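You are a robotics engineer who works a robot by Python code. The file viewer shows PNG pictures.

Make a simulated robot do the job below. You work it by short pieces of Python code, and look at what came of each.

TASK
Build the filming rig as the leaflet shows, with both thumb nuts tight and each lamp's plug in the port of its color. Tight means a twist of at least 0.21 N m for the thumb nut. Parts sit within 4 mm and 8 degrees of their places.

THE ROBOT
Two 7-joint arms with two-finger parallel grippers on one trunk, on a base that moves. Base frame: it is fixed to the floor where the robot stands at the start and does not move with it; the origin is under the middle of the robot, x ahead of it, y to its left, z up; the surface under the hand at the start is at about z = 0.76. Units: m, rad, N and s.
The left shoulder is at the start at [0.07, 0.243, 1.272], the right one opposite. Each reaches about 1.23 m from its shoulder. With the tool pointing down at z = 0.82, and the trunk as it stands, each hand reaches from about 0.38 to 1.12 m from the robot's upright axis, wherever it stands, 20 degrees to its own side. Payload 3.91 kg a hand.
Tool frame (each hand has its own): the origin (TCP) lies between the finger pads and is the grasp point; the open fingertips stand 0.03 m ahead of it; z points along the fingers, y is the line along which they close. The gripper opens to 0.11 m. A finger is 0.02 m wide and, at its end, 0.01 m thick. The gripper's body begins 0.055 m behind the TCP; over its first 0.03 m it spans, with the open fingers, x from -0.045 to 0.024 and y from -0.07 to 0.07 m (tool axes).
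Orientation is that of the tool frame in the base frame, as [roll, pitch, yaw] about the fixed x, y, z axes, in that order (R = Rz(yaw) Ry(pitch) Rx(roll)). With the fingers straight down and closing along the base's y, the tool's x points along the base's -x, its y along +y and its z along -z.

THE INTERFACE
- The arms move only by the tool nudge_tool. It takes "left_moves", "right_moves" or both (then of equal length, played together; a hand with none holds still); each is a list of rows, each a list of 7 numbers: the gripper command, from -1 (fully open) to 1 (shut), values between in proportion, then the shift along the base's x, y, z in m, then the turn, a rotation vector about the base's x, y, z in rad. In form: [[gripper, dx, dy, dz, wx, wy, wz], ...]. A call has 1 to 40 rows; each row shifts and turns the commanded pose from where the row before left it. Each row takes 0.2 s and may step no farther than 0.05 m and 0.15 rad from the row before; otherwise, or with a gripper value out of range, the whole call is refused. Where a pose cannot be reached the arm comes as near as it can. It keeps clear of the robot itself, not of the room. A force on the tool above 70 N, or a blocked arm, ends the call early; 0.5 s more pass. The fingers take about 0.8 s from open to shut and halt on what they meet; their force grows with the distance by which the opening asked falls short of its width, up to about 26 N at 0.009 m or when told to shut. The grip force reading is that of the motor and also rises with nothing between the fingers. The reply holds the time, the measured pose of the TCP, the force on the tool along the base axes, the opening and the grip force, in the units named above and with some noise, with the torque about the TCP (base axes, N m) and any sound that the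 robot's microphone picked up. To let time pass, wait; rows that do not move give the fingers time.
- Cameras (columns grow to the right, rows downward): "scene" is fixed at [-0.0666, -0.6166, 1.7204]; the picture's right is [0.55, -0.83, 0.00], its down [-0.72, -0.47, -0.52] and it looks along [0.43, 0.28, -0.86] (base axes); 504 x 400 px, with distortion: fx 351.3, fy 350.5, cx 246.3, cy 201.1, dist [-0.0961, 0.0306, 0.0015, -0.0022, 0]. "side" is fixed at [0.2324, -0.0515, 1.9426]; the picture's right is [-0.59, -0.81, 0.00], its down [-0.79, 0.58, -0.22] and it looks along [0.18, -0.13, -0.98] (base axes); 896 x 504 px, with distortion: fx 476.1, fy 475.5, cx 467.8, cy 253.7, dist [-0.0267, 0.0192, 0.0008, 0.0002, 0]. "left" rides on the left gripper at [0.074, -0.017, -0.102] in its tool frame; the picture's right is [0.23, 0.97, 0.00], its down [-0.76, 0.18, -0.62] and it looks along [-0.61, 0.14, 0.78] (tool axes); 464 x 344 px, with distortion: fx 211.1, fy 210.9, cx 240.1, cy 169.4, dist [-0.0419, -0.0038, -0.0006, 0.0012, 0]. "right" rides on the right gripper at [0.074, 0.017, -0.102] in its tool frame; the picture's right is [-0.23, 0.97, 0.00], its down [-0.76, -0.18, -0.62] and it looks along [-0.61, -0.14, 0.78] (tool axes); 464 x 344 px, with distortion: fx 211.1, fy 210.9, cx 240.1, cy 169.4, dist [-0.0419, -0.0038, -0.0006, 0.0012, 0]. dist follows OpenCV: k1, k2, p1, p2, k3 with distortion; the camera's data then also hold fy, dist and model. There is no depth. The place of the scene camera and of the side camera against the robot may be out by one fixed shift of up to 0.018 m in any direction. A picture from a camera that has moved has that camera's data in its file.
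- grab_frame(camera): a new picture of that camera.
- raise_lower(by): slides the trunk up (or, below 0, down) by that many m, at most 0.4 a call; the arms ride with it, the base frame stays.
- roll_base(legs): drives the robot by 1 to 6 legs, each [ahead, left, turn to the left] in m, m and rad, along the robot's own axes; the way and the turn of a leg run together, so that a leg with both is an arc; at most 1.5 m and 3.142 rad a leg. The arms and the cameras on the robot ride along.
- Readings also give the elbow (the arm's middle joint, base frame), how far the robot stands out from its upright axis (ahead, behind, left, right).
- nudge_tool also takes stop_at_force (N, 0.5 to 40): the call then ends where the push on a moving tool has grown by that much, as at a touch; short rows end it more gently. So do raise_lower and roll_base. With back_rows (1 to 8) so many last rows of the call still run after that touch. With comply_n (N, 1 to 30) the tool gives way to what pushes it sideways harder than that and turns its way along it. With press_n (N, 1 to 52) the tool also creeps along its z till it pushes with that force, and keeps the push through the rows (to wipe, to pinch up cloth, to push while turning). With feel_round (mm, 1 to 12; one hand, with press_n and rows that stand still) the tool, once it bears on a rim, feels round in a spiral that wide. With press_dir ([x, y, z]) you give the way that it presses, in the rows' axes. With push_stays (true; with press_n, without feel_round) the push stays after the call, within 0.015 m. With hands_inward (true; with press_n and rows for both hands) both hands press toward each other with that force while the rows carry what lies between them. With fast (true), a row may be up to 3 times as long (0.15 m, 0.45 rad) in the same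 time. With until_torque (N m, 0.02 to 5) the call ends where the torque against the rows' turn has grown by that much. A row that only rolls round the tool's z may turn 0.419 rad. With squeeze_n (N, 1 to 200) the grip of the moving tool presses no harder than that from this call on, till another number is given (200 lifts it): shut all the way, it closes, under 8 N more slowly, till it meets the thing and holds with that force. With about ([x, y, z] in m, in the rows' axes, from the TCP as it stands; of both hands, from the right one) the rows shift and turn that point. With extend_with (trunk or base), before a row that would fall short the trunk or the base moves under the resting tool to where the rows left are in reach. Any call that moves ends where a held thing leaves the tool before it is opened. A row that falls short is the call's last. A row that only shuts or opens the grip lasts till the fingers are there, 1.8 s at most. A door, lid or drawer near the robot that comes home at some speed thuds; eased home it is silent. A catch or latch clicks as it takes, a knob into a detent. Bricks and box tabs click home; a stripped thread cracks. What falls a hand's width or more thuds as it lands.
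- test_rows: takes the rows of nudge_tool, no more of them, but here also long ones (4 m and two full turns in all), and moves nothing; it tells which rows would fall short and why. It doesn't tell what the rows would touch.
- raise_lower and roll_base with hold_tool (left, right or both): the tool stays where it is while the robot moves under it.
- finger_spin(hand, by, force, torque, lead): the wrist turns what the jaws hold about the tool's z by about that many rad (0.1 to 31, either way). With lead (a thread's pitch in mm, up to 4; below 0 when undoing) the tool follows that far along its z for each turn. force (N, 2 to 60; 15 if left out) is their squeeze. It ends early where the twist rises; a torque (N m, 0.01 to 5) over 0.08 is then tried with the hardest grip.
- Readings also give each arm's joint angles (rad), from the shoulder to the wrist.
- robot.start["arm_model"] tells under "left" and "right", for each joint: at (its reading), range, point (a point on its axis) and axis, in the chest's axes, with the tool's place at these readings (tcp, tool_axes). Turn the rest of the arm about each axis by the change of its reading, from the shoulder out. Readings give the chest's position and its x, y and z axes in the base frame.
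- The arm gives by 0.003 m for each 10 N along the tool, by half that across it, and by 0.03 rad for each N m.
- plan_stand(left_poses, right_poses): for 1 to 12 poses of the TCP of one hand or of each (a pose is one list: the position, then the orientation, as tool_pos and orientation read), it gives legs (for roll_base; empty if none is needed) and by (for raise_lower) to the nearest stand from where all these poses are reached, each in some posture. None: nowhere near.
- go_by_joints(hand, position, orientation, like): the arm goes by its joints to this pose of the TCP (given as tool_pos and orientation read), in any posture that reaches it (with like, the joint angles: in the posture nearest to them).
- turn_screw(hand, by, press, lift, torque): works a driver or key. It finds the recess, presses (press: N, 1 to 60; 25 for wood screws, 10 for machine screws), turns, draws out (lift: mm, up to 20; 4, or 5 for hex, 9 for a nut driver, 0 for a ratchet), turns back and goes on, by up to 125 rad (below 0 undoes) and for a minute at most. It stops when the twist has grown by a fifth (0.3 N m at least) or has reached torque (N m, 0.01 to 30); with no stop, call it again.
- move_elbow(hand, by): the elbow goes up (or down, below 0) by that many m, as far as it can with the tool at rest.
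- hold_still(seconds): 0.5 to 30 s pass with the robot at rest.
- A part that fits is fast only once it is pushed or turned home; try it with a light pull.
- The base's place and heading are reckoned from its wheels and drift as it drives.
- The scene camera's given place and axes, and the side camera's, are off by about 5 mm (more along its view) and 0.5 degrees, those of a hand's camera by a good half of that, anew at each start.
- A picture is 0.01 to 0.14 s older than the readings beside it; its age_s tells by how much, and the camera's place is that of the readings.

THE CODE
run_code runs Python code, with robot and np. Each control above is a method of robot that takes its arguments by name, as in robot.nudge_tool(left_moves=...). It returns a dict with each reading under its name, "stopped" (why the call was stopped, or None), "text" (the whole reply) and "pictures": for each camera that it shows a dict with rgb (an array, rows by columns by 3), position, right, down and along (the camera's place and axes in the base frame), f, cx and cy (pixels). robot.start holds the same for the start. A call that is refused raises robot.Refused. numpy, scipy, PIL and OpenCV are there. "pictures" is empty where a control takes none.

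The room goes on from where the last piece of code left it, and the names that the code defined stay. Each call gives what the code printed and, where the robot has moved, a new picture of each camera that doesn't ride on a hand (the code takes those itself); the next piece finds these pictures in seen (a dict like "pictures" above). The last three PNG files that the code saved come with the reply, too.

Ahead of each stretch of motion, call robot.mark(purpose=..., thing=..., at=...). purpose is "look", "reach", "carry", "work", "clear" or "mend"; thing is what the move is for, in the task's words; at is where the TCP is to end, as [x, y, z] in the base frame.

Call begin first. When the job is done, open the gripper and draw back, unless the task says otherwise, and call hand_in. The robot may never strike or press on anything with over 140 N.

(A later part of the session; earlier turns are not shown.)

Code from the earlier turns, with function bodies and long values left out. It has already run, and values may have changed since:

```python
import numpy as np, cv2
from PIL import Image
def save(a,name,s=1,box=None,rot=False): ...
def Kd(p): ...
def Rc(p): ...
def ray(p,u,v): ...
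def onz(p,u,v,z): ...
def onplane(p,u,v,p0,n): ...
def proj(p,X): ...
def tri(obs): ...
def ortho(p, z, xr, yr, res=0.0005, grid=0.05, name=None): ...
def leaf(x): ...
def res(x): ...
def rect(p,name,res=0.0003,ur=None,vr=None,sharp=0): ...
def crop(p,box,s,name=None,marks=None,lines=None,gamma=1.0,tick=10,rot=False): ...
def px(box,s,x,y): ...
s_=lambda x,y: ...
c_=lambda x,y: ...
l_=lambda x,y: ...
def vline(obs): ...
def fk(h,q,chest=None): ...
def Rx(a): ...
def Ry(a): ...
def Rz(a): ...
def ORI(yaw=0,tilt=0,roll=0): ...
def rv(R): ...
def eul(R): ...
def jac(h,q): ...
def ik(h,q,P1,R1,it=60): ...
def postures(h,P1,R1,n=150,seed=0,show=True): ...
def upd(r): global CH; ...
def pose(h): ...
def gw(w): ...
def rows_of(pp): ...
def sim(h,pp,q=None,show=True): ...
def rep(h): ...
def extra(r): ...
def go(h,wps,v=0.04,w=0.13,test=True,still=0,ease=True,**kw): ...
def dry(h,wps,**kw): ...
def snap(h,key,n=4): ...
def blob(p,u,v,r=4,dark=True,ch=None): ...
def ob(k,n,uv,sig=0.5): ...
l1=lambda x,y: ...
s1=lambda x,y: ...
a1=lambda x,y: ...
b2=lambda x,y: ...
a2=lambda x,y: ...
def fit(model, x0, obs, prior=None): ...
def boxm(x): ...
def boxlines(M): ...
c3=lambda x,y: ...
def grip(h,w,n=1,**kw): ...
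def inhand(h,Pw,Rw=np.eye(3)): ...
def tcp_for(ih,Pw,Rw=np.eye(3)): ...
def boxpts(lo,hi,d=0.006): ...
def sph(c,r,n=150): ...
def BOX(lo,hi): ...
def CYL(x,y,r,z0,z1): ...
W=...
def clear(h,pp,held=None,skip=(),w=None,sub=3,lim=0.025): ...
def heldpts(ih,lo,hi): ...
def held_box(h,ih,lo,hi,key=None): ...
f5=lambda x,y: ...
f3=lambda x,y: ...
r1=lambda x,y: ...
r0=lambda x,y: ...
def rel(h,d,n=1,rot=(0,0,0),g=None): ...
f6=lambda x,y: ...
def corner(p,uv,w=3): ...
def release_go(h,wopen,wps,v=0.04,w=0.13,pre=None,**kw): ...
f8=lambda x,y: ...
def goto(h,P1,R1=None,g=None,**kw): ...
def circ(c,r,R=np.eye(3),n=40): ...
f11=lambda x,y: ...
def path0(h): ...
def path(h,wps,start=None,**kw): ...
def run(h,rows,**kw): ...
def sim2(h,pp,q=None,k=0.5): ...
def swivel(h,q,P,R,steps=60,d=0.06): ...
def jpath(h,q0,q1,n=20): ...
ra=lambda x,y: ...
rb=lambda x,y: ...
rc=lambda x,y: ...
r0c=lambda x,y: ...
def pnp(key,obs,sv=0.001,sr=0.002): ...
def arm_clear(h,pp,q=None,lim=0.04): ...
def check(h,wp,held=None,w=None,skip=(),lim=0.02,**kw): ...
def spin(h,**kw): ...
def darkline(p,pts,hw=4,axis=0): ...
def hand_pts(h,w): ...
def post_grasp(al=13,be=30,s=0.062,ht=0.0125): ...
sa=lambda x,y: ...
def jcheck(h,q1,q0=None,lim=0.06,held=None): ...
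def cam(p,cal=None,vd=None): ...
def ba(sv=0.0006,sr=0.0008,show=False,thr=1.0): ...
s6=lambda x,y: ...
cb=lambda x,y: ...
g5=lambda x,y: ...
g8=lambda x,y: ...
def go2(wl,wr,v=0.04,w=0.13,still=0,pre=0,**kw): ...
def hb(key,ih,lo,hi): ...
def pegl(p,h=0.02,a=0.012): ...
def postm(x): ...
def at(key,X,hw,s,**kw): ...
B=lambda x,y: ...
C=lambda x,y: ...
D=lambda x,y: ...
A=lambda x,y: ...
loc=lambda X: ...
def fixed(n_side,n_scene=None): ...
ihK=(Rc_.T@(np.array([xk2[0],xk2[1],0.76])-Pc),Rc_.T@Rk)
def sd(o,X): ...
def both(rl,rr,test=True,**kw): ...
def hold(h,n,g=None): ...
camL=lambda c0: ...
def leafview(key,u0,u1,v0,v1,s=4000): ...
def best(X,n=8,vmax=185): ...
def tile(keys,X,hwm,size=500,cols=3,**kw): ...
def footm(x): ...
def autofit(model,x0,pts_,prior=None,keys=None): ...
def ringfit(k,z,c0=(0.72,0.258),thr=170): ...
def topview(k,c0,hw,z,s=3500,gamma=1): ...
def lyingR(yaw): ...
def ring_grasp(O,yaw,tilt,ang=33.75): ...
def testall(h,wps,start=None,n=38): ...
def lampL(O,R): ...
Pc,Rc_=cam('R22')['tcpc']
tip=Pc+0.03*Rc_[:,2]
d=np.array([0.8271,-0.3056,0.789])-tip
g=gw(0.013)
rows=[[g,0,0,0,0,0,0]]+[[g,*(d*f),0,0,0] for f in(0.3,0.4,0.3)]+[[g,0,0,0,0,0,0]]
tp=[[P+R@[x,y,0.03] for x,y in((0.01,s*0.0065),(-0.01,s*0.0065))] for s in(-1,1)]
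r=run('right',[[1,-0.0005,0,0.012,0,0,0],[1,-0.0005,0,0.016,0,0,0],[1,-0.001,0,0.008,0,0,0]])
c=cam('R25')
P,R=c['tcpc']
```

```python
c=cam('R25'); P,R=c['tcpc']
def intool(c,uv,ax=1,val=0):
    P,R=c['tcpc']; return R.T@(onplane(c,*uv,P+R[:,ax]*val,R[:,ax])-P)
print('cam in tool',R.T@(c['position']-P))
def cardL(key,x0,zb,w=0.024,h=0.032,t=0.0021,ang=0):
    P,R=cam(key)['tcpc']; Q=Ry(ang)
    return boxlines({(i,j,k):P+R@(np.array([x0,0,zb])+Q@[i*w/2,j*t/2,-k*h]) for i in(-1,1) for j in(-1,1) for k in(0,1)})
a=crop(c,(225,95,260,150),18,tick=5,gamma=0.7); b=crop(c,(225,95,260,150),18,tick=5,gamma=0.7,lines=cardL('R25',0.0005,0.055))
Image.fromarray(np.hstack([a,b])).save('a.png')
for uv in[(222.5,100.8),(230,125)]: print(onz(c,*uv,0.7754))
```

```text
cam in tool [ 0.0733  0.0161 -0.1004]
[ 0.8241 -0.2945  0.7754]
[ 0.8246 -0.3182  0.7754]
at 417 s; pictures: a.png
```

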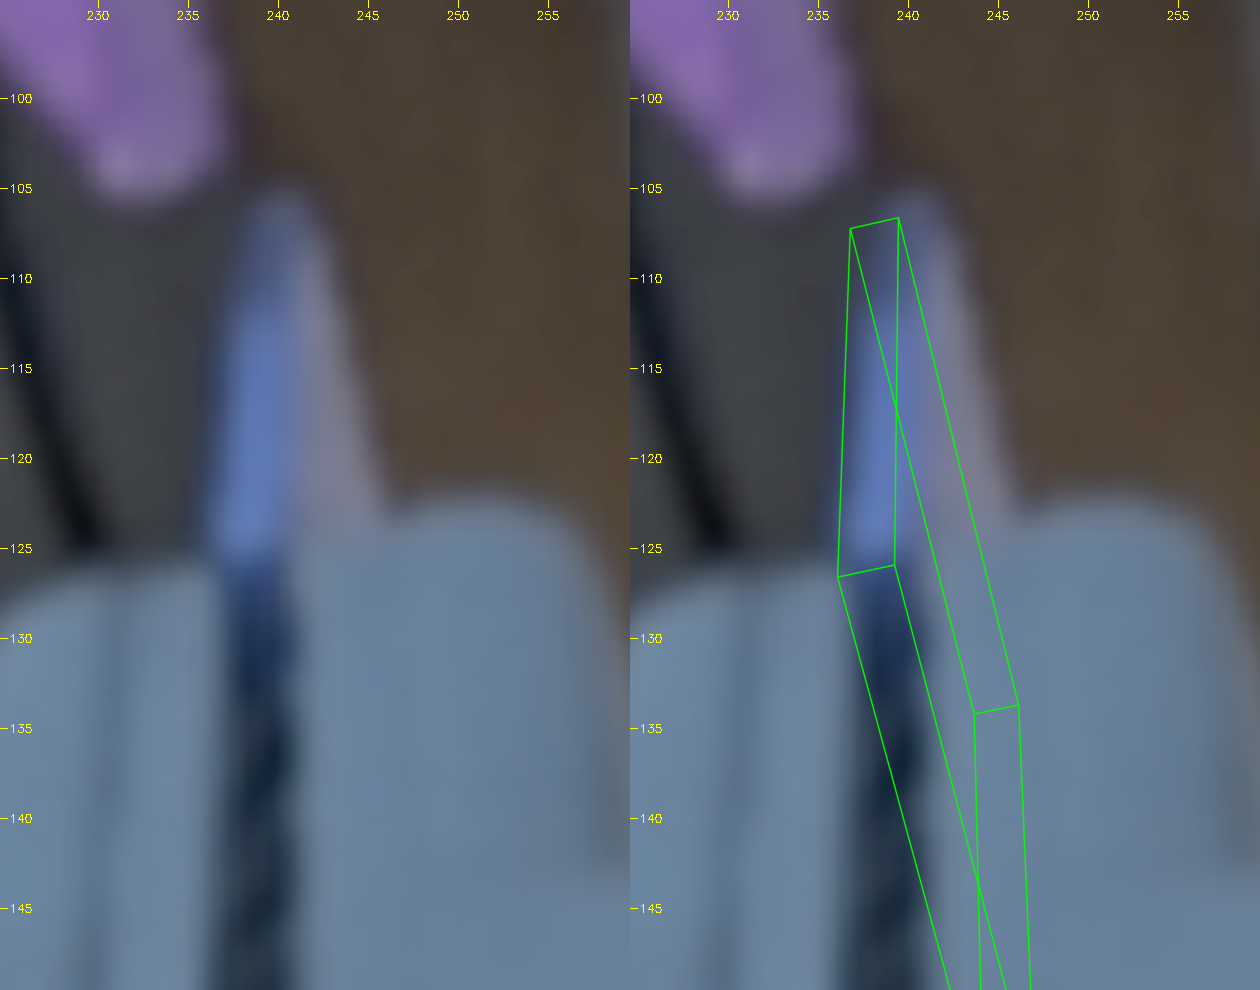

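```python
ihC=(np.array([0.001,0.0005,0.057]),np.array([[0,1,0],[1,0,0],[0,0,-1.]]))
slot=np.array([0.5771,-0.0322,1.0732])
Pt,Rt=tcp_for(ihC,slot+[0,0,0.008]); print(Pt)
Pr,Rr=path0('right')
wr=[(Pr+[-0.025,0.015,0.08],Rr,0),(np.array([0.665,-0.15,1.12]),Ry(-4)@Rt,0),(Pt+[0.015,-0.02,0.012],Rt,0),(Pt,Rt,0)]
check('right',wr,held=heldpts(ihC,[-0.001,-0.012,0],[0.001,0.012,0.034]),w=0.002,lim=0.025)
r=go('right',wr,still=1,squeeze_n=200)
snap('right','R26'); c=cam('R26'); P,R=c['tcpc']; print('card bottom',P+R@ihC[0])
camL=lambda c0: boxlines(boxm([c0[0],c0[1],0,0.034,0.096,1.0176,1.0732]))
slotL=[[slot+[i*0.0015,j*0.013,0] for i,j in((-1,-1),(-1,1),(1,1),(1,-1),(-1,-1))]]
a=crop(c,(190,20,300,170),7,tick=10,gamma=0.8); b=crop(c,(190,20,300,170),7,tick=10,gamma=0.8,lines=camL([0.5771,-0.0016])+slotL+[circ([0.5773,0.0104,1.1337],0.008)]+hb('R26',ihC,[-0.001,-0.012,0],[0.001,0.012,0.034]))
Image.fromarray(np.hstack([a,b])).save('a.png')
```

```text
[ 0.5766 -0.0332  1.1382]
15 rows every row is in reach
  clr ('body', 'wall') 5.7 at [ 0.816 -0.304  0.859]
  clr ('held', 'filters') 6.0 at [ 0.81  -0.301  0.878]
  clr ('held', 'camB') 8.0 at [ 0.577 -0.033  1.138]
  clr ('fingers', 'filters') 14.7 at [ 0.816 -0.304  0.859]
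  clr ('held', 'micM') 18.1 at [ 0.577 -0.033  1.138]
  clr ('fingers', 'micM') 20.1 at [ 0.577 -0.033  1.138]
  clr ('held', 'lens') 21.5 at [ 0.577 -0.033  1.138]
  clr ('fingers', 'wall') 23.1 at [ 0.816 -0.304  0.859]
  clr ('held', 'camP') 24.2 at [ 0.577 -0.033  1.138]
sim2 elbow min [ 0.3224 -0.5652  1.158 ] max [ 0.4298 -0.5009  1.2313] err 0.0 q [ 0.98  0.74 -1.17  2.21  1.21 -1.8   2.91]
  arm []
right t 421.5 P [ 0.5757 -0.0346  1.137 ] z [-0.004 -0.003 -1.   ] y [ 1.    -0.003 -0.004] F [0.0, 0.6, -0.5] T [-0.05, -0.01, 0.03] w 0.001 gf 25.9
   q [0.932, 0.724, -1.117, 2.229, 1.187, -1.845, 2.913] el [0.4214, -0.4987, 1.2103] chest [0.0127, 0.08, 1.4514]
   err mm [-0.9 -1.4 -1.2] mrad [-3.   3.6 -2.8]
card bottom [ 0.5763 -0.0337  1.0803]
at 422 s; pictures: scene, side, a.png
```

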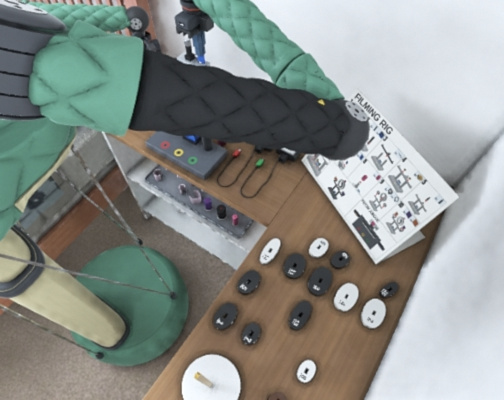

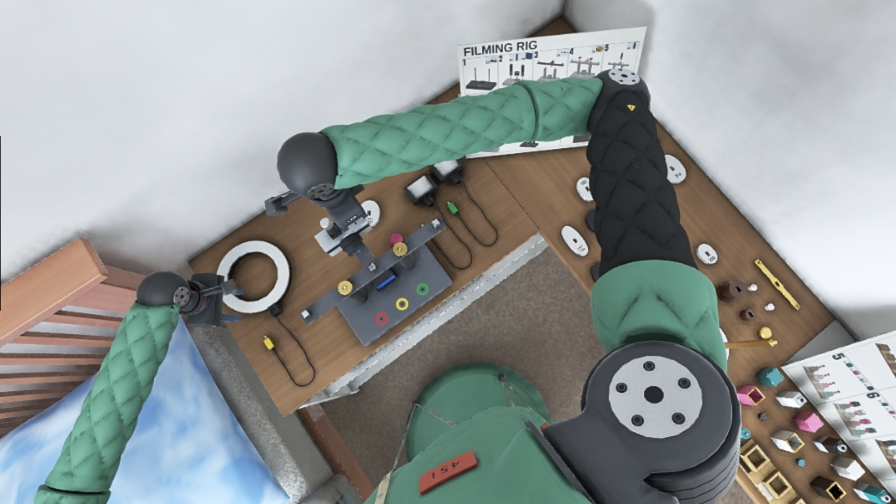

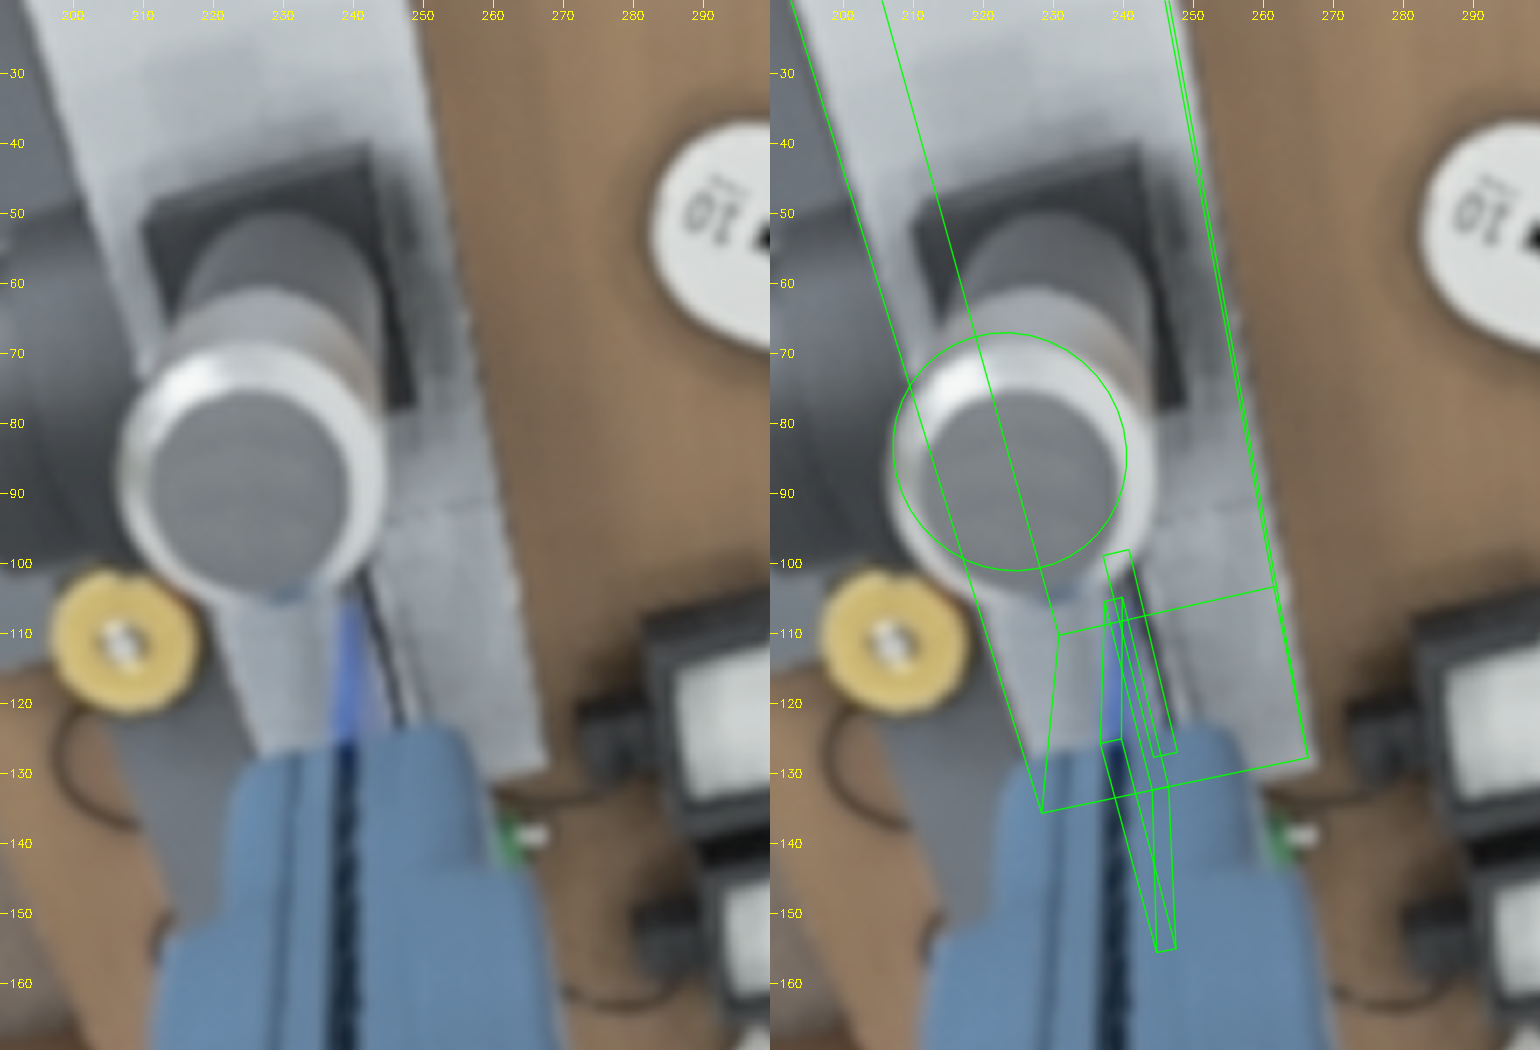

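```python
c=cam('R26')
for nm,uv in[('farR',(267.8,129)),('R',(248.3,20)),('L',(193,20)),('L2',(226.5,127)),('slot',(241.8,101)),('slot',(247.2,123)),('seam',(255,92.5)),('micfoot',(242.5,40)),('micfootL',(211,48))]:
    print(nm,onz(c,*uv,1.0732).round(4))
P,R=c['tcpc']; zb=(P+R@ihC[0])[2]
print('card corner',onz(c,239.8,104,zb).round(4), 'mic top',onz(c,225.3,89.5,1.1337).round(4))
print(onplane(c,238.8,140,P+R[:,0]*0.01,R[:,0]),onplane(c,239,127,P+R[:,0]*0.01,R[:,0]))
crop(c,(225,90,270,135),22,'a.png',tick=5,gamma=1.0)
c2=cam('R15')
ih=ihK; P,R=c2['tcpc']; O=P+R@ih[0]; Ro=R@ih[1]
for uv in[(176,168),(177.5,174),(213,160),(215.5,166),(212,135),(227,181),(156.6,150),(180,191),(325,115.5),(324,165.5)]: print(uv,(Ro.T@(onplane(c2,*uv,O+Ro[:,2]*0.0556,Ro[:,2])-O)).round(4))
crop(cam('R13'),(165,145,235,190),18,'b.png',tick=5)
```

```text
farR [ 0.5951 -0.0511  1.0732]
R [0.5951 0.0299 1.0732]
L [0.5604 0.0384 1.0732]
L2 [ 0.5608 -0.041   1.0732]
slot [ 0.5788 -0.0217  1.0732]
slot [ 0.579  -0.0414  1.0732]
seam [ 0.5903 -0.0175  1.0732]
micfoot [0.5889 0.0196 1.0732]
micfootL [0.5667 0.0199 1.0732]
card corner [ 0.5774 -0.0211  1.0803] mic top [0.5774 0.0081 1.1337]
[ 0.5762 -0.0246  1.1276] [ 0.5762 -0.0246  1.1108]
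(176, 168) [ 0.0428 -0.0021  0.0556]
(177.5, 174) [0.0439 0.0027 0.0556]
(213, 160) [ 0.0181 -0.0027  0.0556]
(215.5, 166) [0.018  0.0021 0.0556]
(212, 135) [ 0.0133 -0.0194  0.0556]
(227, 181) [0.0143 0.0158 0.0556]
(156.6, 150) [ 0.0485 -0.0174  0.0556]
(180, 191) [0.0485 0.0174 0.0556]
(325, 115.5) [-0.0482 -0.017   0.0556]
(324, 165.5) [-0.0481  0.0171  0.0556]
at 422 s; pictures: a.png, b.png
```

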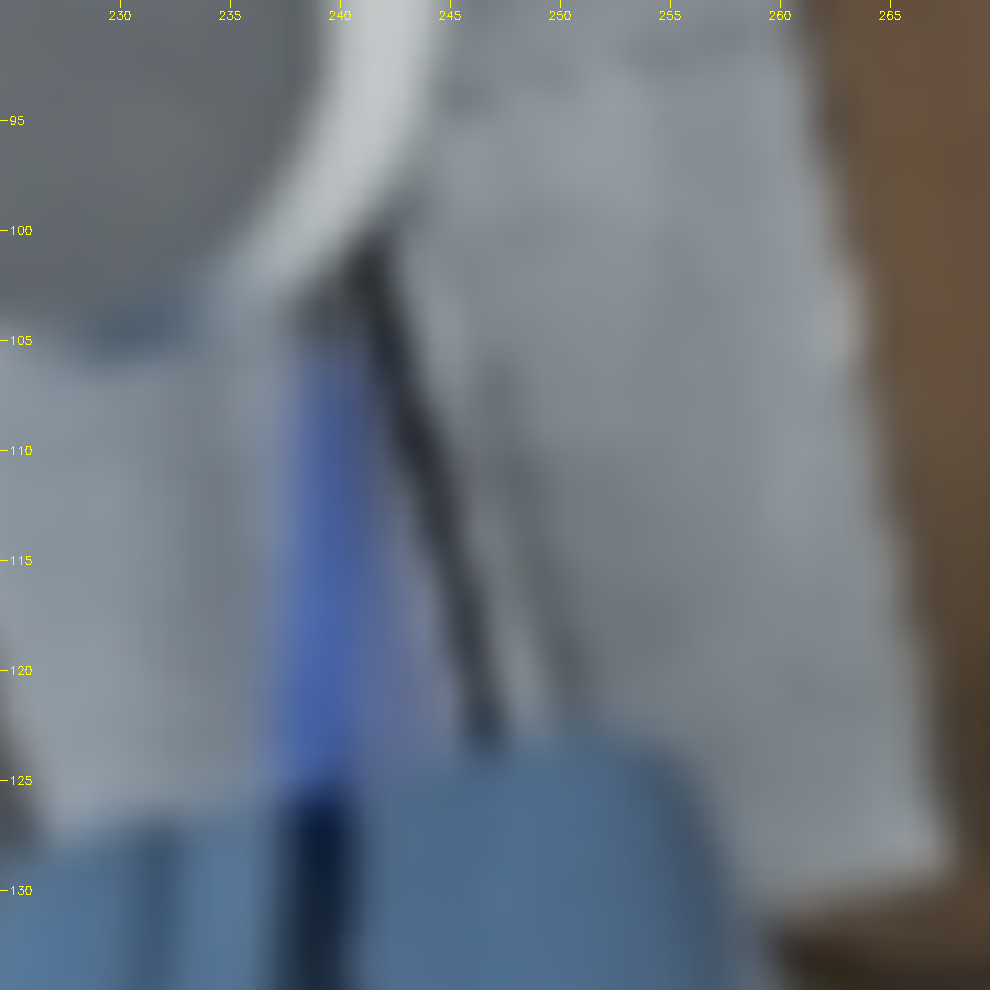

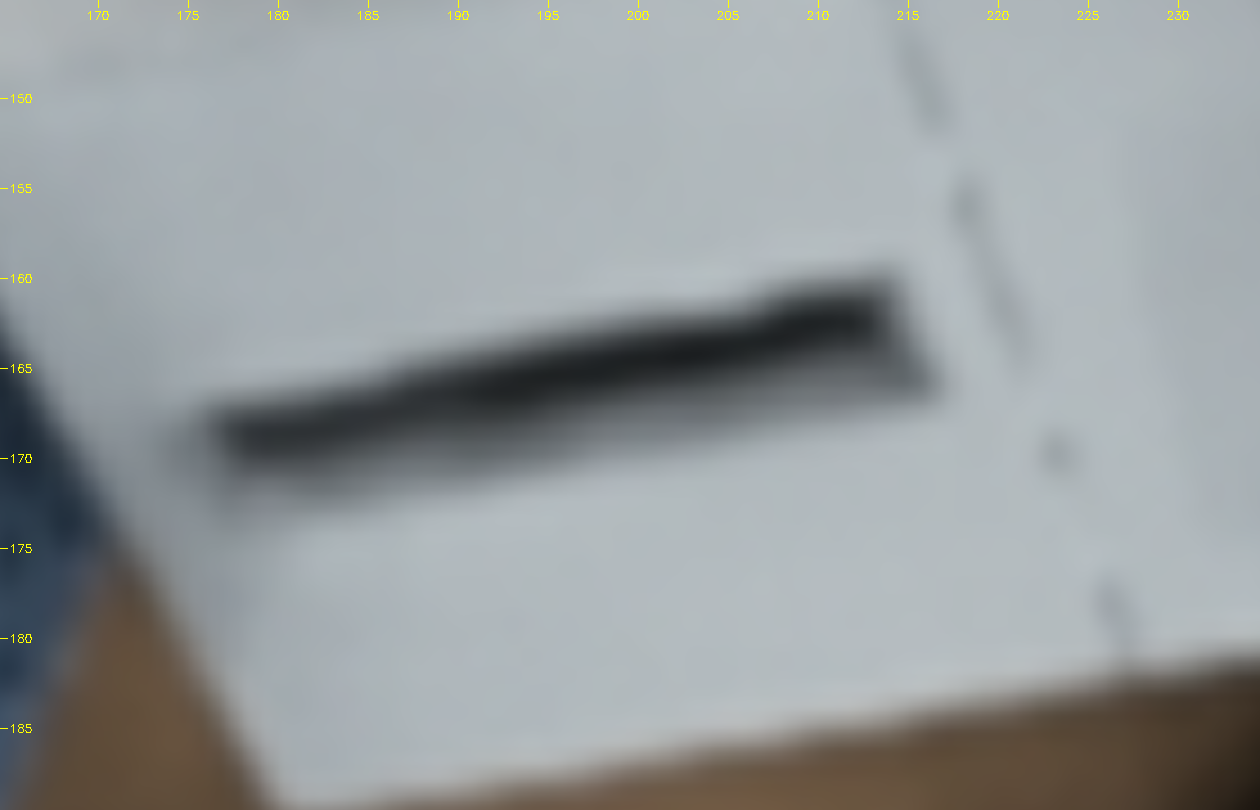

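```python
robot.mark(purpose='work',thing='push card into the camera slot',at=[0.577,-0.0345,1.108])
rows=[[1,0.0005,-0.0006,-0.003,0.002,-0.002,0.002]]+[[1,0,0,-0.003,0,0,0]]*9
r=run('right',rows,stop_at_force=3)
snap('right','R27'); c=cam('R27'); P,R=c['tcpc']; print('card bottom',P+R@ihC[0])
Image.fromarray(np.hstack([crop(cam(k),(205,80,285,160),9,tick=10,gamma=0.9) for k in('R26','R27')])).save('a.png')
```

```text
>> stopped in row 4 (right hand): the force on the tool changed by as much as was asked; the commanded pose now lies on the row's line, as far along as the tool got
right t 422.7 P [ 0.5765 -0.0342  1.1317] z [-0.004 -0.002 -1.   ] y [ 1.    -0.003 -0.004] F [0.3, 1.5, 0.5] T [0.09, -0.02, -0.01] w 0.001 gf 26.2
   q [0.925, 0.728, -1.119, 2.225, 1.18, -1.838, 2.906] el [0.4189, -0.4998, 1.2082] chest [0.0127, 0.0801, 1.4514]
   err mm [-0.6 -0.4  0. ] mrad [-4.   5.6 -4.8]
card bottom [ 0.5768 -0.034   1.0748]
at 423 s; pictures: scene, side, a.png
```

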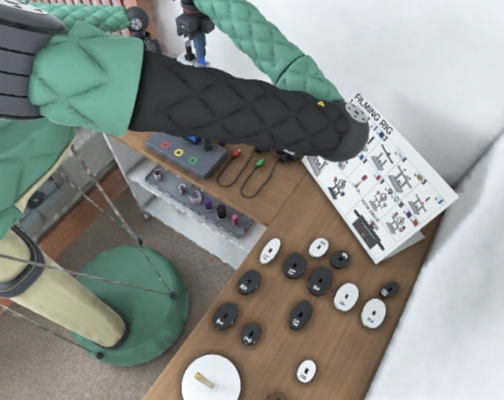

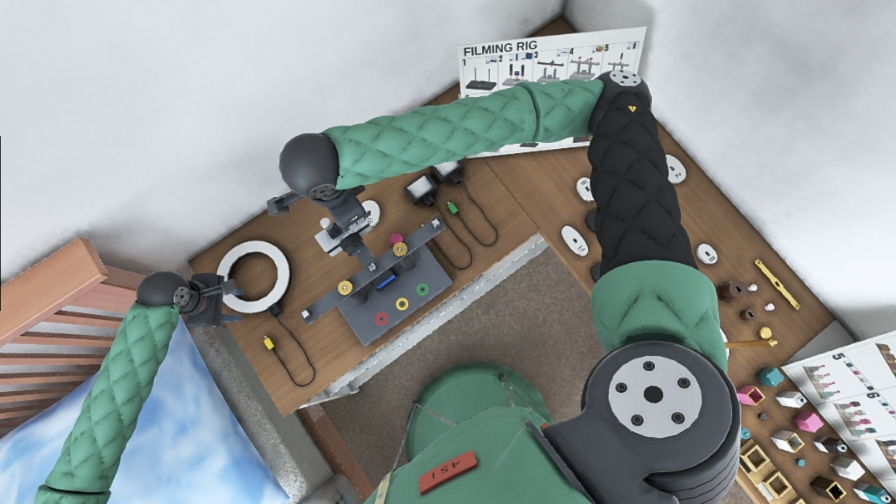

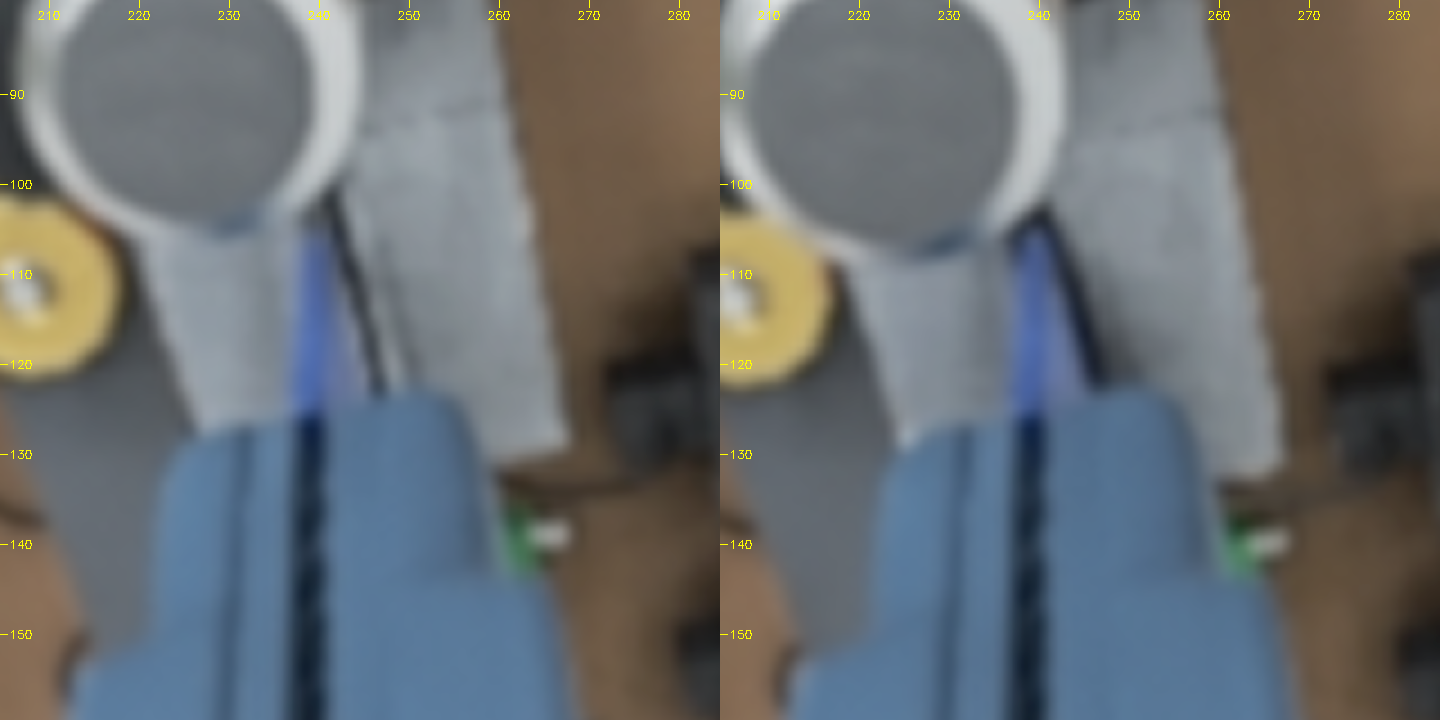

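```python
rows=[[1,0.0003,0.0008,-0.0005,0,0,0]]+[[1,0,0,-0.003,0,0,0]]*9
r=run('right',rows,stop_at_force=4)
snap('right','R28'); c=cam('R28'); P,R=c['tcpc']; print('card bottom',P+R@ihC[0],'tips',P+0.03*R[:,2])
Image.fromarray(np.hstack([crop(cam(k),(205,80,285,160),9,tick=10,gamma=0.9) for k in('R27','R28')])).save('a.png')
```

```text
>> stopped in row 3 (right hand): the force on the tool changed by as much as was asked; the commanded pose now lies on the row's line, as far along as the tool got
right t 423.9 P [ 0.5769 -0.0349  1.1312] z [-0.006 -0.002 -1.   ] y [ 1.    -0.003 -0.006] F [0.8, 0.7, -0.3] T [0.06, 0.0, 0.02] w 0.001 gf 26.7
   q [0.925, 0.724, -1.119, 2.222, 1.178, -1.84, 2.906] el [0.4187, -0.4999, 1.2091] chest [0.0129, 0.08, 1.4513]
   err mm [-0.5 -1.9  0. ] mrad [-4.   7.6 -4.8]
card bottom [ 0.5775 -0.0333  1.074 ] tips [ 0.5771 -0.0343  1.101 ]
at 424 s; pictures: scene, side, a.png
```

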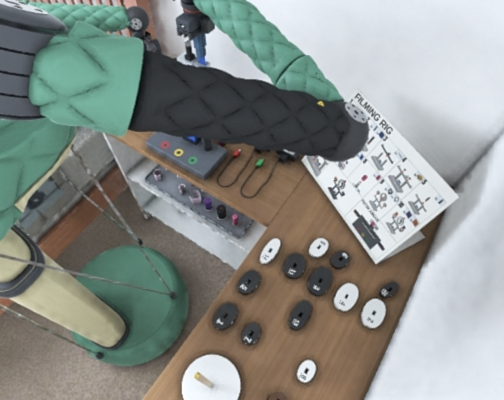

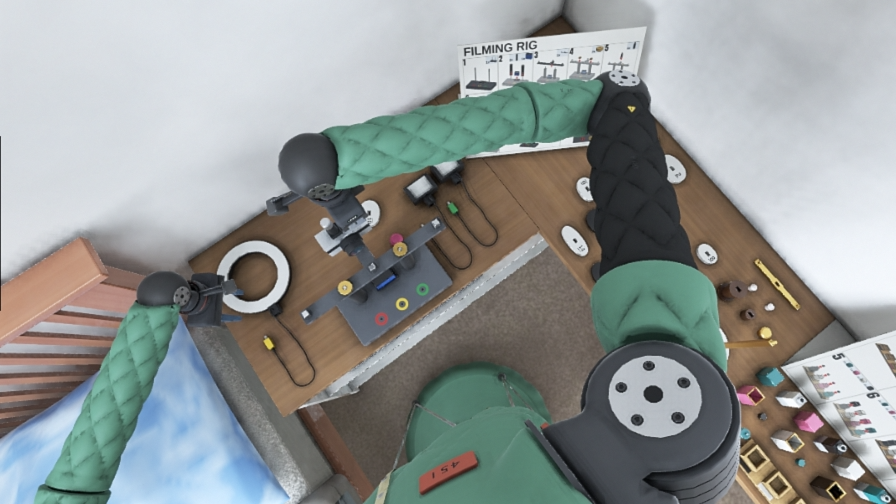

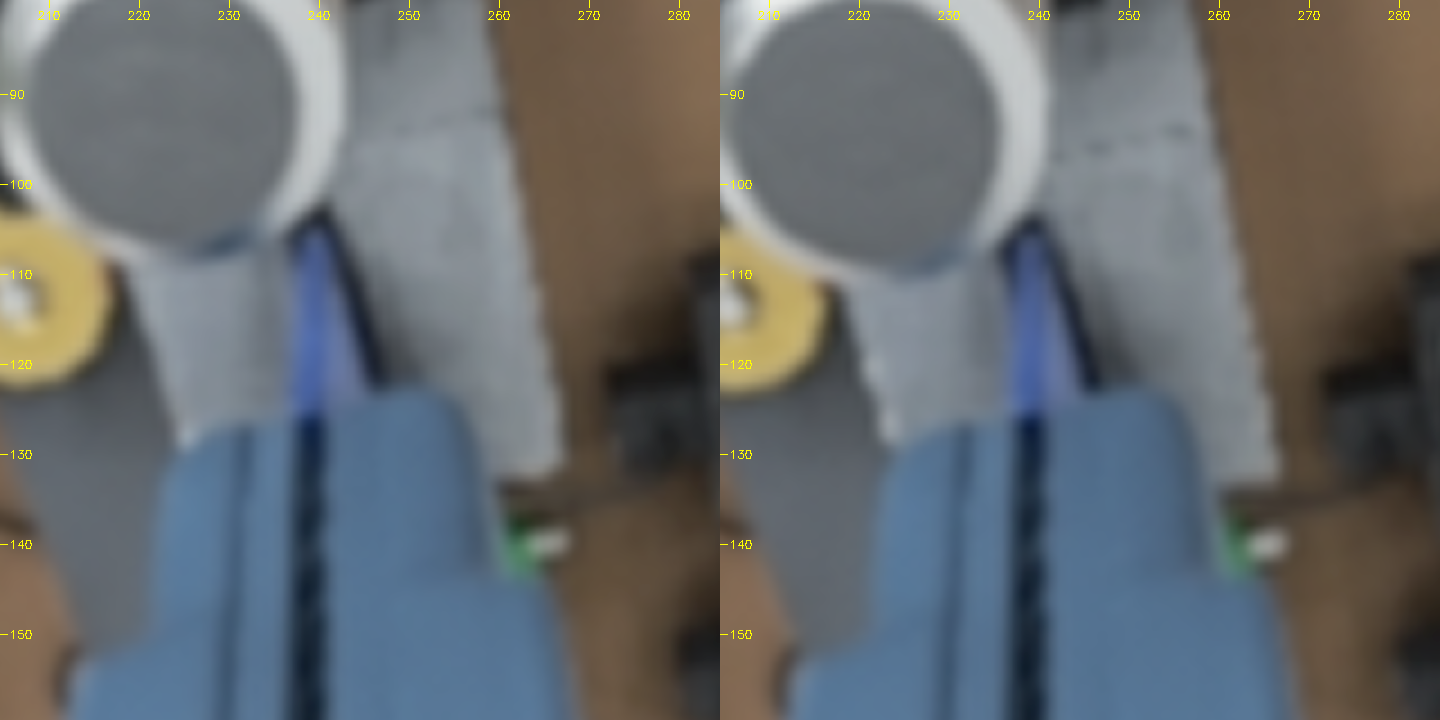

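```python
rows=[[1,0.0,0.0006,0,0,0,0]]+[[1,0,0,-0.002,0,0,0]]*2+[[1,0,0,-0.003,0,0,0]]*7
r=run('right',rows,stop_at_force=5)
snap('right','R29'); c=cam('R29'); P,R=c['tcpc']; print('card bottom',P+R@ihC[0],'tips',P+0.03*R[:,2])
Image.fromarray(np.hstack([crop(cam(k),(205,80,285,160),9,tick=10,gamma=0.9) for k in('R28','R29')])).save('a.png')
```

```text
>> stopped in row 9 (right hand): the force on the tool changed by as much as was asked; the commanded pose now lies on the row's line, as far along as the tool got
right t 426.1 P [ 0.5769 -0.0321  1.1179] z [-0.004 -0.002 -1.   ] y [ 1.    -0.003 -0.004] F [0.3, 1.6, 1.2] T [0.03, -0.02, 0.01] w 0.001 gf 26.2
   q [0.908, 0.724, -1.131, 2.215, 1.152, -1.824, 2.896] el [0.4177, -0.4974, 1.2023] chest [0.0128, 0.0802, 1.4514]
   err mm [-0.5  0.3  0. ] mrad [-4.   5.6 -4.8]
card bottom [ 0.5777 -0.0316  1.0596] tips [ 0.5773 -0.0326  1.0866]
at 426 s; pictures: scene, side, a.png
```

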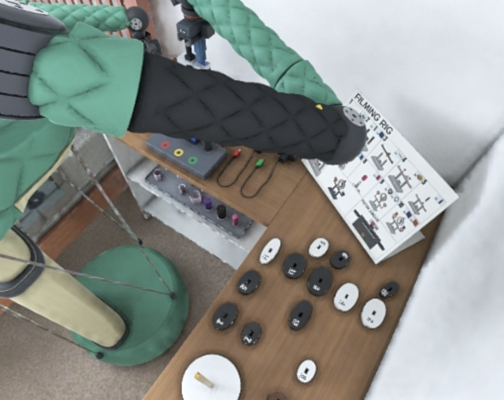

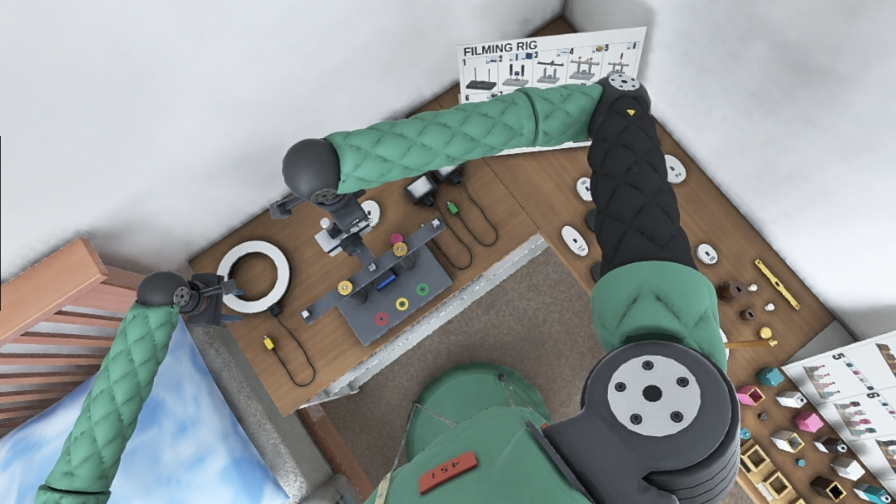

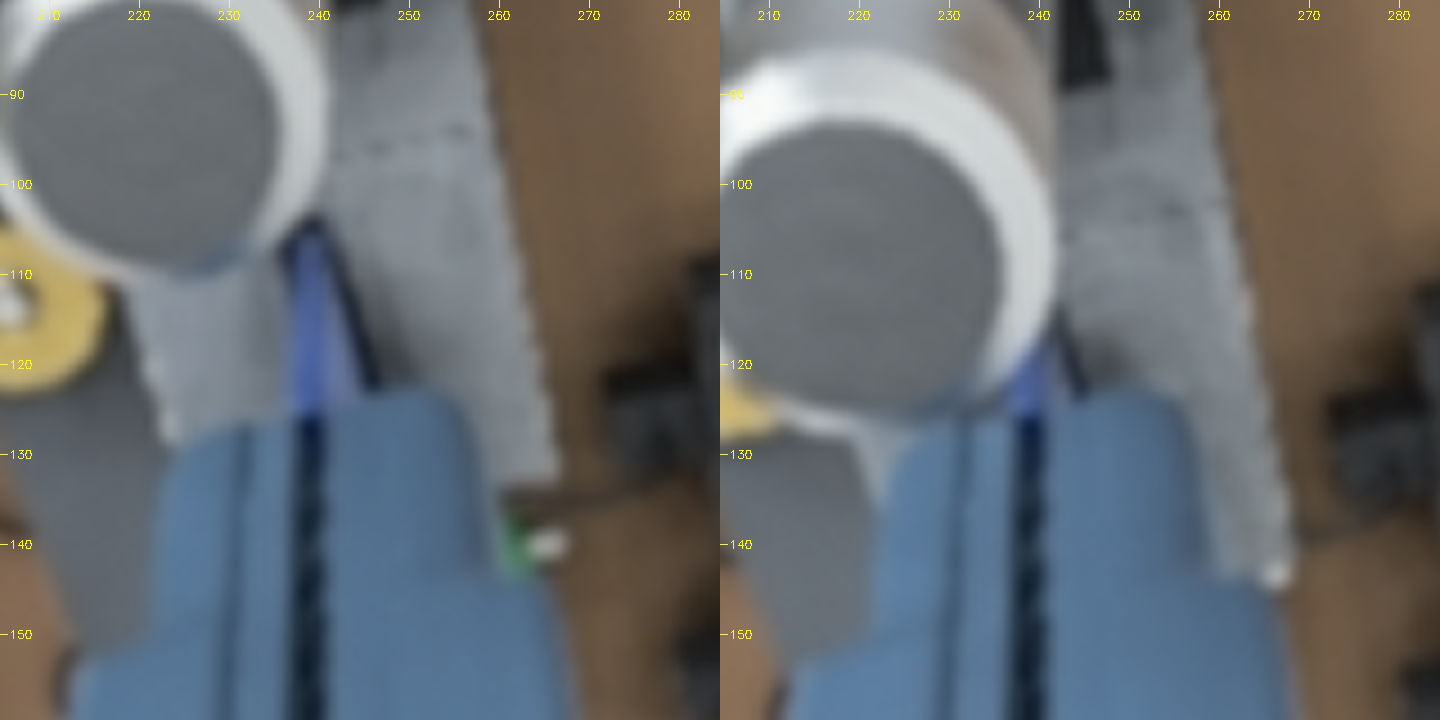

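```python
r=run('right',[[1,0,0.0002,-0.002,0,0,0]]+[[1,0,0,-0.0015,0,0,0]]*2+hold('right',2),stop_at_force=14); print(r.get('right_mean force'))
snap('right','R30'); c=cam('R30'); P,R=c['tcpc']; print('card bottom',P+R@ihC[0],'tips',P+0.03*R[:,2])
Image.fromarray(np.hstack([crop(cam(k),(215,100,275,160),12,tick=10,gamma=0.7) for k in('R29','R30')])).save('a.png')
```

```text
right t 427.2 P [ 0.5762 -0.0333  1.1157] z [-0.002 -0.002 -1.   ] y [ 1.    -0.003 -0.002] F [0.8, 0.2, 14.7] T [0.0, -0.03, 0.03] w 0.001 gf 25.7
   q [0.906, 0.724, -1.131, 2.213, 1.148, -1.822, 2.894] el [0.4122, -0.4961, 1.1998] chest [0.0104, 0.0802, 1.4518]
   err mm [-1.2 -1.1  2.8] mrad [-4.   3.6 -4.8]
[0.46, 0.61, 13.61]
card bottom [ 0.5772 -0.032   1.0586] tips [ 0.5767 -0.0329  1.0856]
at 427 s; pictures: scene, side, a.png
```

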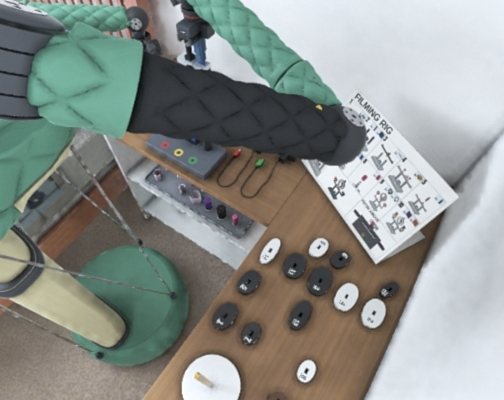

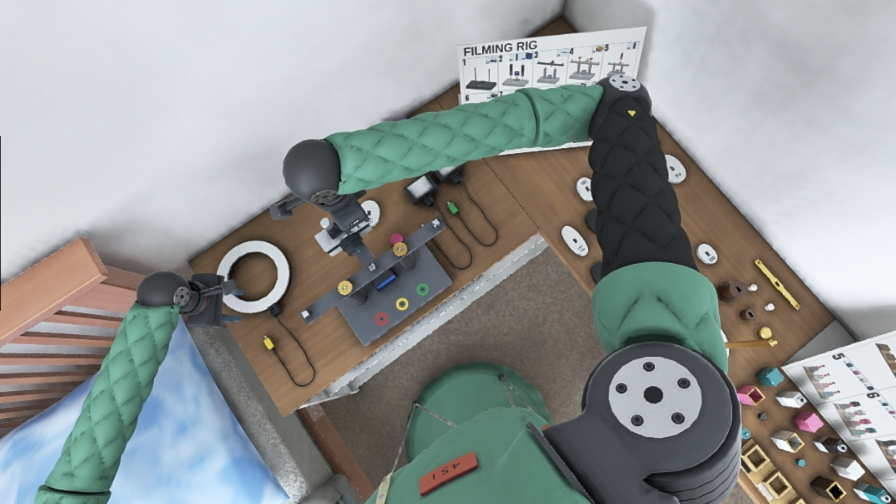

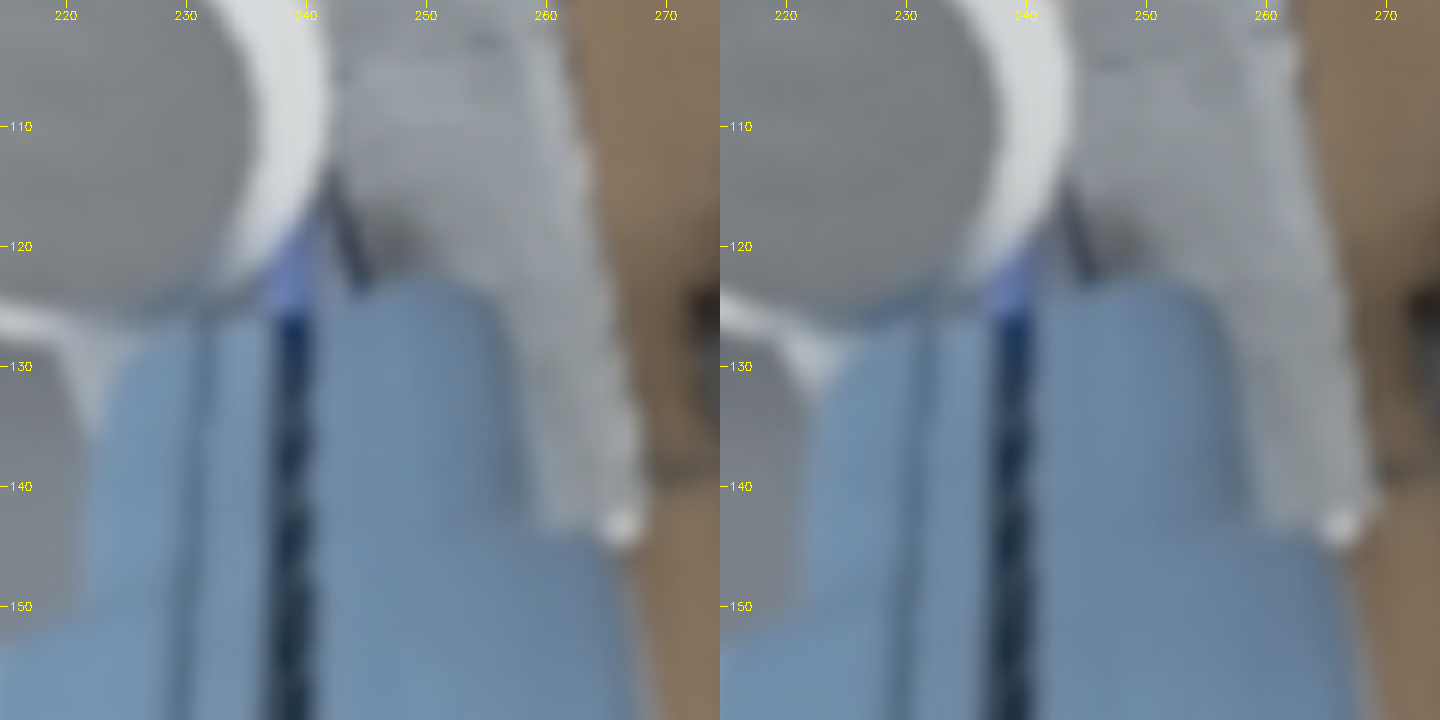

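```python
W['cardM']=BOX([0.576,-0.045,1.073],[0.579,-0.02,1.093])
W['plugR']=BOX([0.54,-0.166,0.76],[0.585,-0.148,0.777]); W['cabR']=BOX([0.57,-0.215,0.76],[0.63,-0.195,0.822])
pk=np.array([0.5795,-0.0808,0.787])
Pr,Rr=path0('right')
def pink_grasp(yaw,tl):
    R=ORI(yaw,tl); P=pk-0.018*R[:,2]; return P,R
for yaw,tl in((-90,-35),(-80,-35),(-75,-30),(-80,-45)):
    P,R=pink_grasp(yaw,tl); print('---',yaw,tl,P.round(3),R[:,2].round(2))
    wr=[(Pr+[0,-0.01,0.025],Rr,0.03),(np.array([0.60,-0.13,1.12]),ORI((yaw-90)/2,tl*0.5),0.05),(np.array([0.615,-0.18,0.95]),R,0.055),(P-R[:,2]*0.06+[0.008,0,0],R,0.055),(P,R,0.055)]
    check('right',wr,lim=0.025,skip=('pink','cardM'))
```

```text
--- -90 -35 [ 0.58  -0.091  0.802] [-0.    0.57 -0.82]
14 rows every row is in reach
  clr ('body', 'bar') -5.7 at [ 0.582 -0.1    0.814]
  clr ('fingers', 'base') -4.4 at [ 0.58  -0.091  0.802]
  clr ('fingers', 'tubeR') 3.2 at [ 0.58  -0.091  0.802]
  clr ('body', 'pR') 4.8 at [ 0.583 -0.106  0.823]
  clr ('fingers', 'table') 12.0 at [ 0.58  -0.091  0.802]
  clr ('fingers', 'camB') 14.4 at [ 0.577 -0.034  1.118]
  clr ('fingers', 'rodR') 14.6 at [ 0.58  -0.091  0.802]
  clr ('fingers', 'bar') 16.7 at [ 0.591 -0.131  0.862]
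  clr ('body', 'tubeR') 17.1 at [ 0.58  -0.091  0.802]
  clr ('fingers', 'lens') 20.7 at [ 0.577 -0.034  1.118]
  clr ('fingers', 'micM') 24.2 at [ 0.577 -0.034  1.118]
sim2 elbow min [ 0.2374 -0.6072  1.1061] max [ 0.4158 -0.5008  1.2365] err 0.0 q [ 0.41  0.83 -1.04  1.78  1.3  -0.91  2.18]
  arm [(('fore', 'bar'), 15), (('fore', 'pR'), 18)]
--- -80 -35 [ 0.581 -0.091  0.802] [-0.1   0.56 -0.82]
14 rows every row is in reach
  clr ('fingers', 'base') -4.4 at [ 0.581 -0.091  0.802]
  clr ('body', 'bar') 2.9 at [ 0.581 -0.091  0.802]
  clr ('fingers', 'tubeR') 6.2 at [ 0.581 -0.091  0.802]
  clr ('fingers', 'table') 12.0 at [ 0.581 -0.091  0.802]
  clr ('fingers', 'camB') 14.4 at [ 0.577 -0.034  1.118]
  clr ('body', 'pR') 16.3 at [ 0.585 -0.099  0.814]
  clr ('fingers', 'rodR') 17.6 at [ 0.581 -0.091  0.802]
  clr ('fingers', 'lens') 20.7 at [ 0.577 -0.034  1.118]
  clr ('fingers', 'micM') 24.2 at [ 0.577 -0.034  1.118]
sim2 elbow min [ 0.2529 -0.6031  1.1079] max [ 0.4158 -0.5009  1.2404] err 0.0 q [ 0.45  0.81 -1.07  1.74  1.38 -1.    1.99]
  arm [(('fore', 'bar'), 27), (('fore', 'pR'), 29)]
--- -75 -30 [ 0.582 -0.089  0.803] [-0.13  0.48 -0.87]
14 rows every row is in reach
  clr ('fingers', 'base') -3.9 at [ 0.582 -0.089  0.803]
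  clr ('body', 'bar') 4.8 at [ 0.582 -0.089  0.803]
  clr ('fingers', 'tubeR') 8.1 at [ 0.582 -0.089  0.803]
  clr ('fingers', 'table') 12.1 at [ 0.582 -0.089  0.803]
  clr ('fingers', 'camB') 14.3 at [ 0.577 -0.034  1.118]
  clr ('fingers', 'rodR') 19.6 at [ 0.582 -0.089  0.803]
  clr ('fingers', 'lens') 20.7 at [ 0.577 -0.034  1.118]
  clr ('body', 'pR') 21.6 at [ 0.586 -0.097  0.815]
  clr ('cam', 'stub') 24.1 at [ 0.582 -0.089  0.803]
  clr ('fingers', 'micM') 24.1 at [ 0.577 -0.034  1.118]
sim2 elbow min [ 0.2685 -0.5991  1.1129] max [ 0.4158 -0.5008  1.2428] err 0.0 q [ 0.5   0.8  -1.11  1.75  1.31 -1.06  1.99]
  arm [(('fore', 'pR'), 28), (('fore', 'bar'), 28)]
--- -80 -45 [ 0.582 -0.093  0.8  ] [-0.12  0.7  -0.71]
15 rows every row is in reach
  clr ('fingers', 'base') -5.8 at [ 0.582 -0.093  0.8  ]
  clr ('fingers', 'tubeR') 7.6 at [ 0.582 -0.093  0.8  ]
  clr ('body', 'cabR') 9.7 at [ 0.588 -0.111  0.817]
  clr ('body', 'bar') 10.2 at [ 0.585 -0.104  0.81 ]
  clr ('fingers', 'table') 12.2 at [ 0.582 -0.093  0.8  ]
  clr ('fingers', 'camB') 14.3 at [ 0.577 -0.034  1.118]
  clr ('fingers', 'rodR') 19.1 at [ 0.582 -0.093  0.8  ]
  clr ('body', 'lamps') 19.7 at [ 0.582 -0.093  0.8  ]
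  clr ('fingers', 'lens') 20.6 at [ 0.577 -0.034  1.118]
  clr ('body', 'pR') 22.9 at [ 0.585 -0.104  0.81 ]
  clr ('fingers', 'micM') 24.1 at [ 0.577 -0.034  1.118]
sim2 elbow min [ 0.2386 -0.6067  1.0972] max [ 0.4158 -0.5008  1.2362] err 0.0 q [ 0.4   0.81 -1.    1.68  1.6  -0.97  1.79]
  arm []
at 427 s; pictures: scene, side
```

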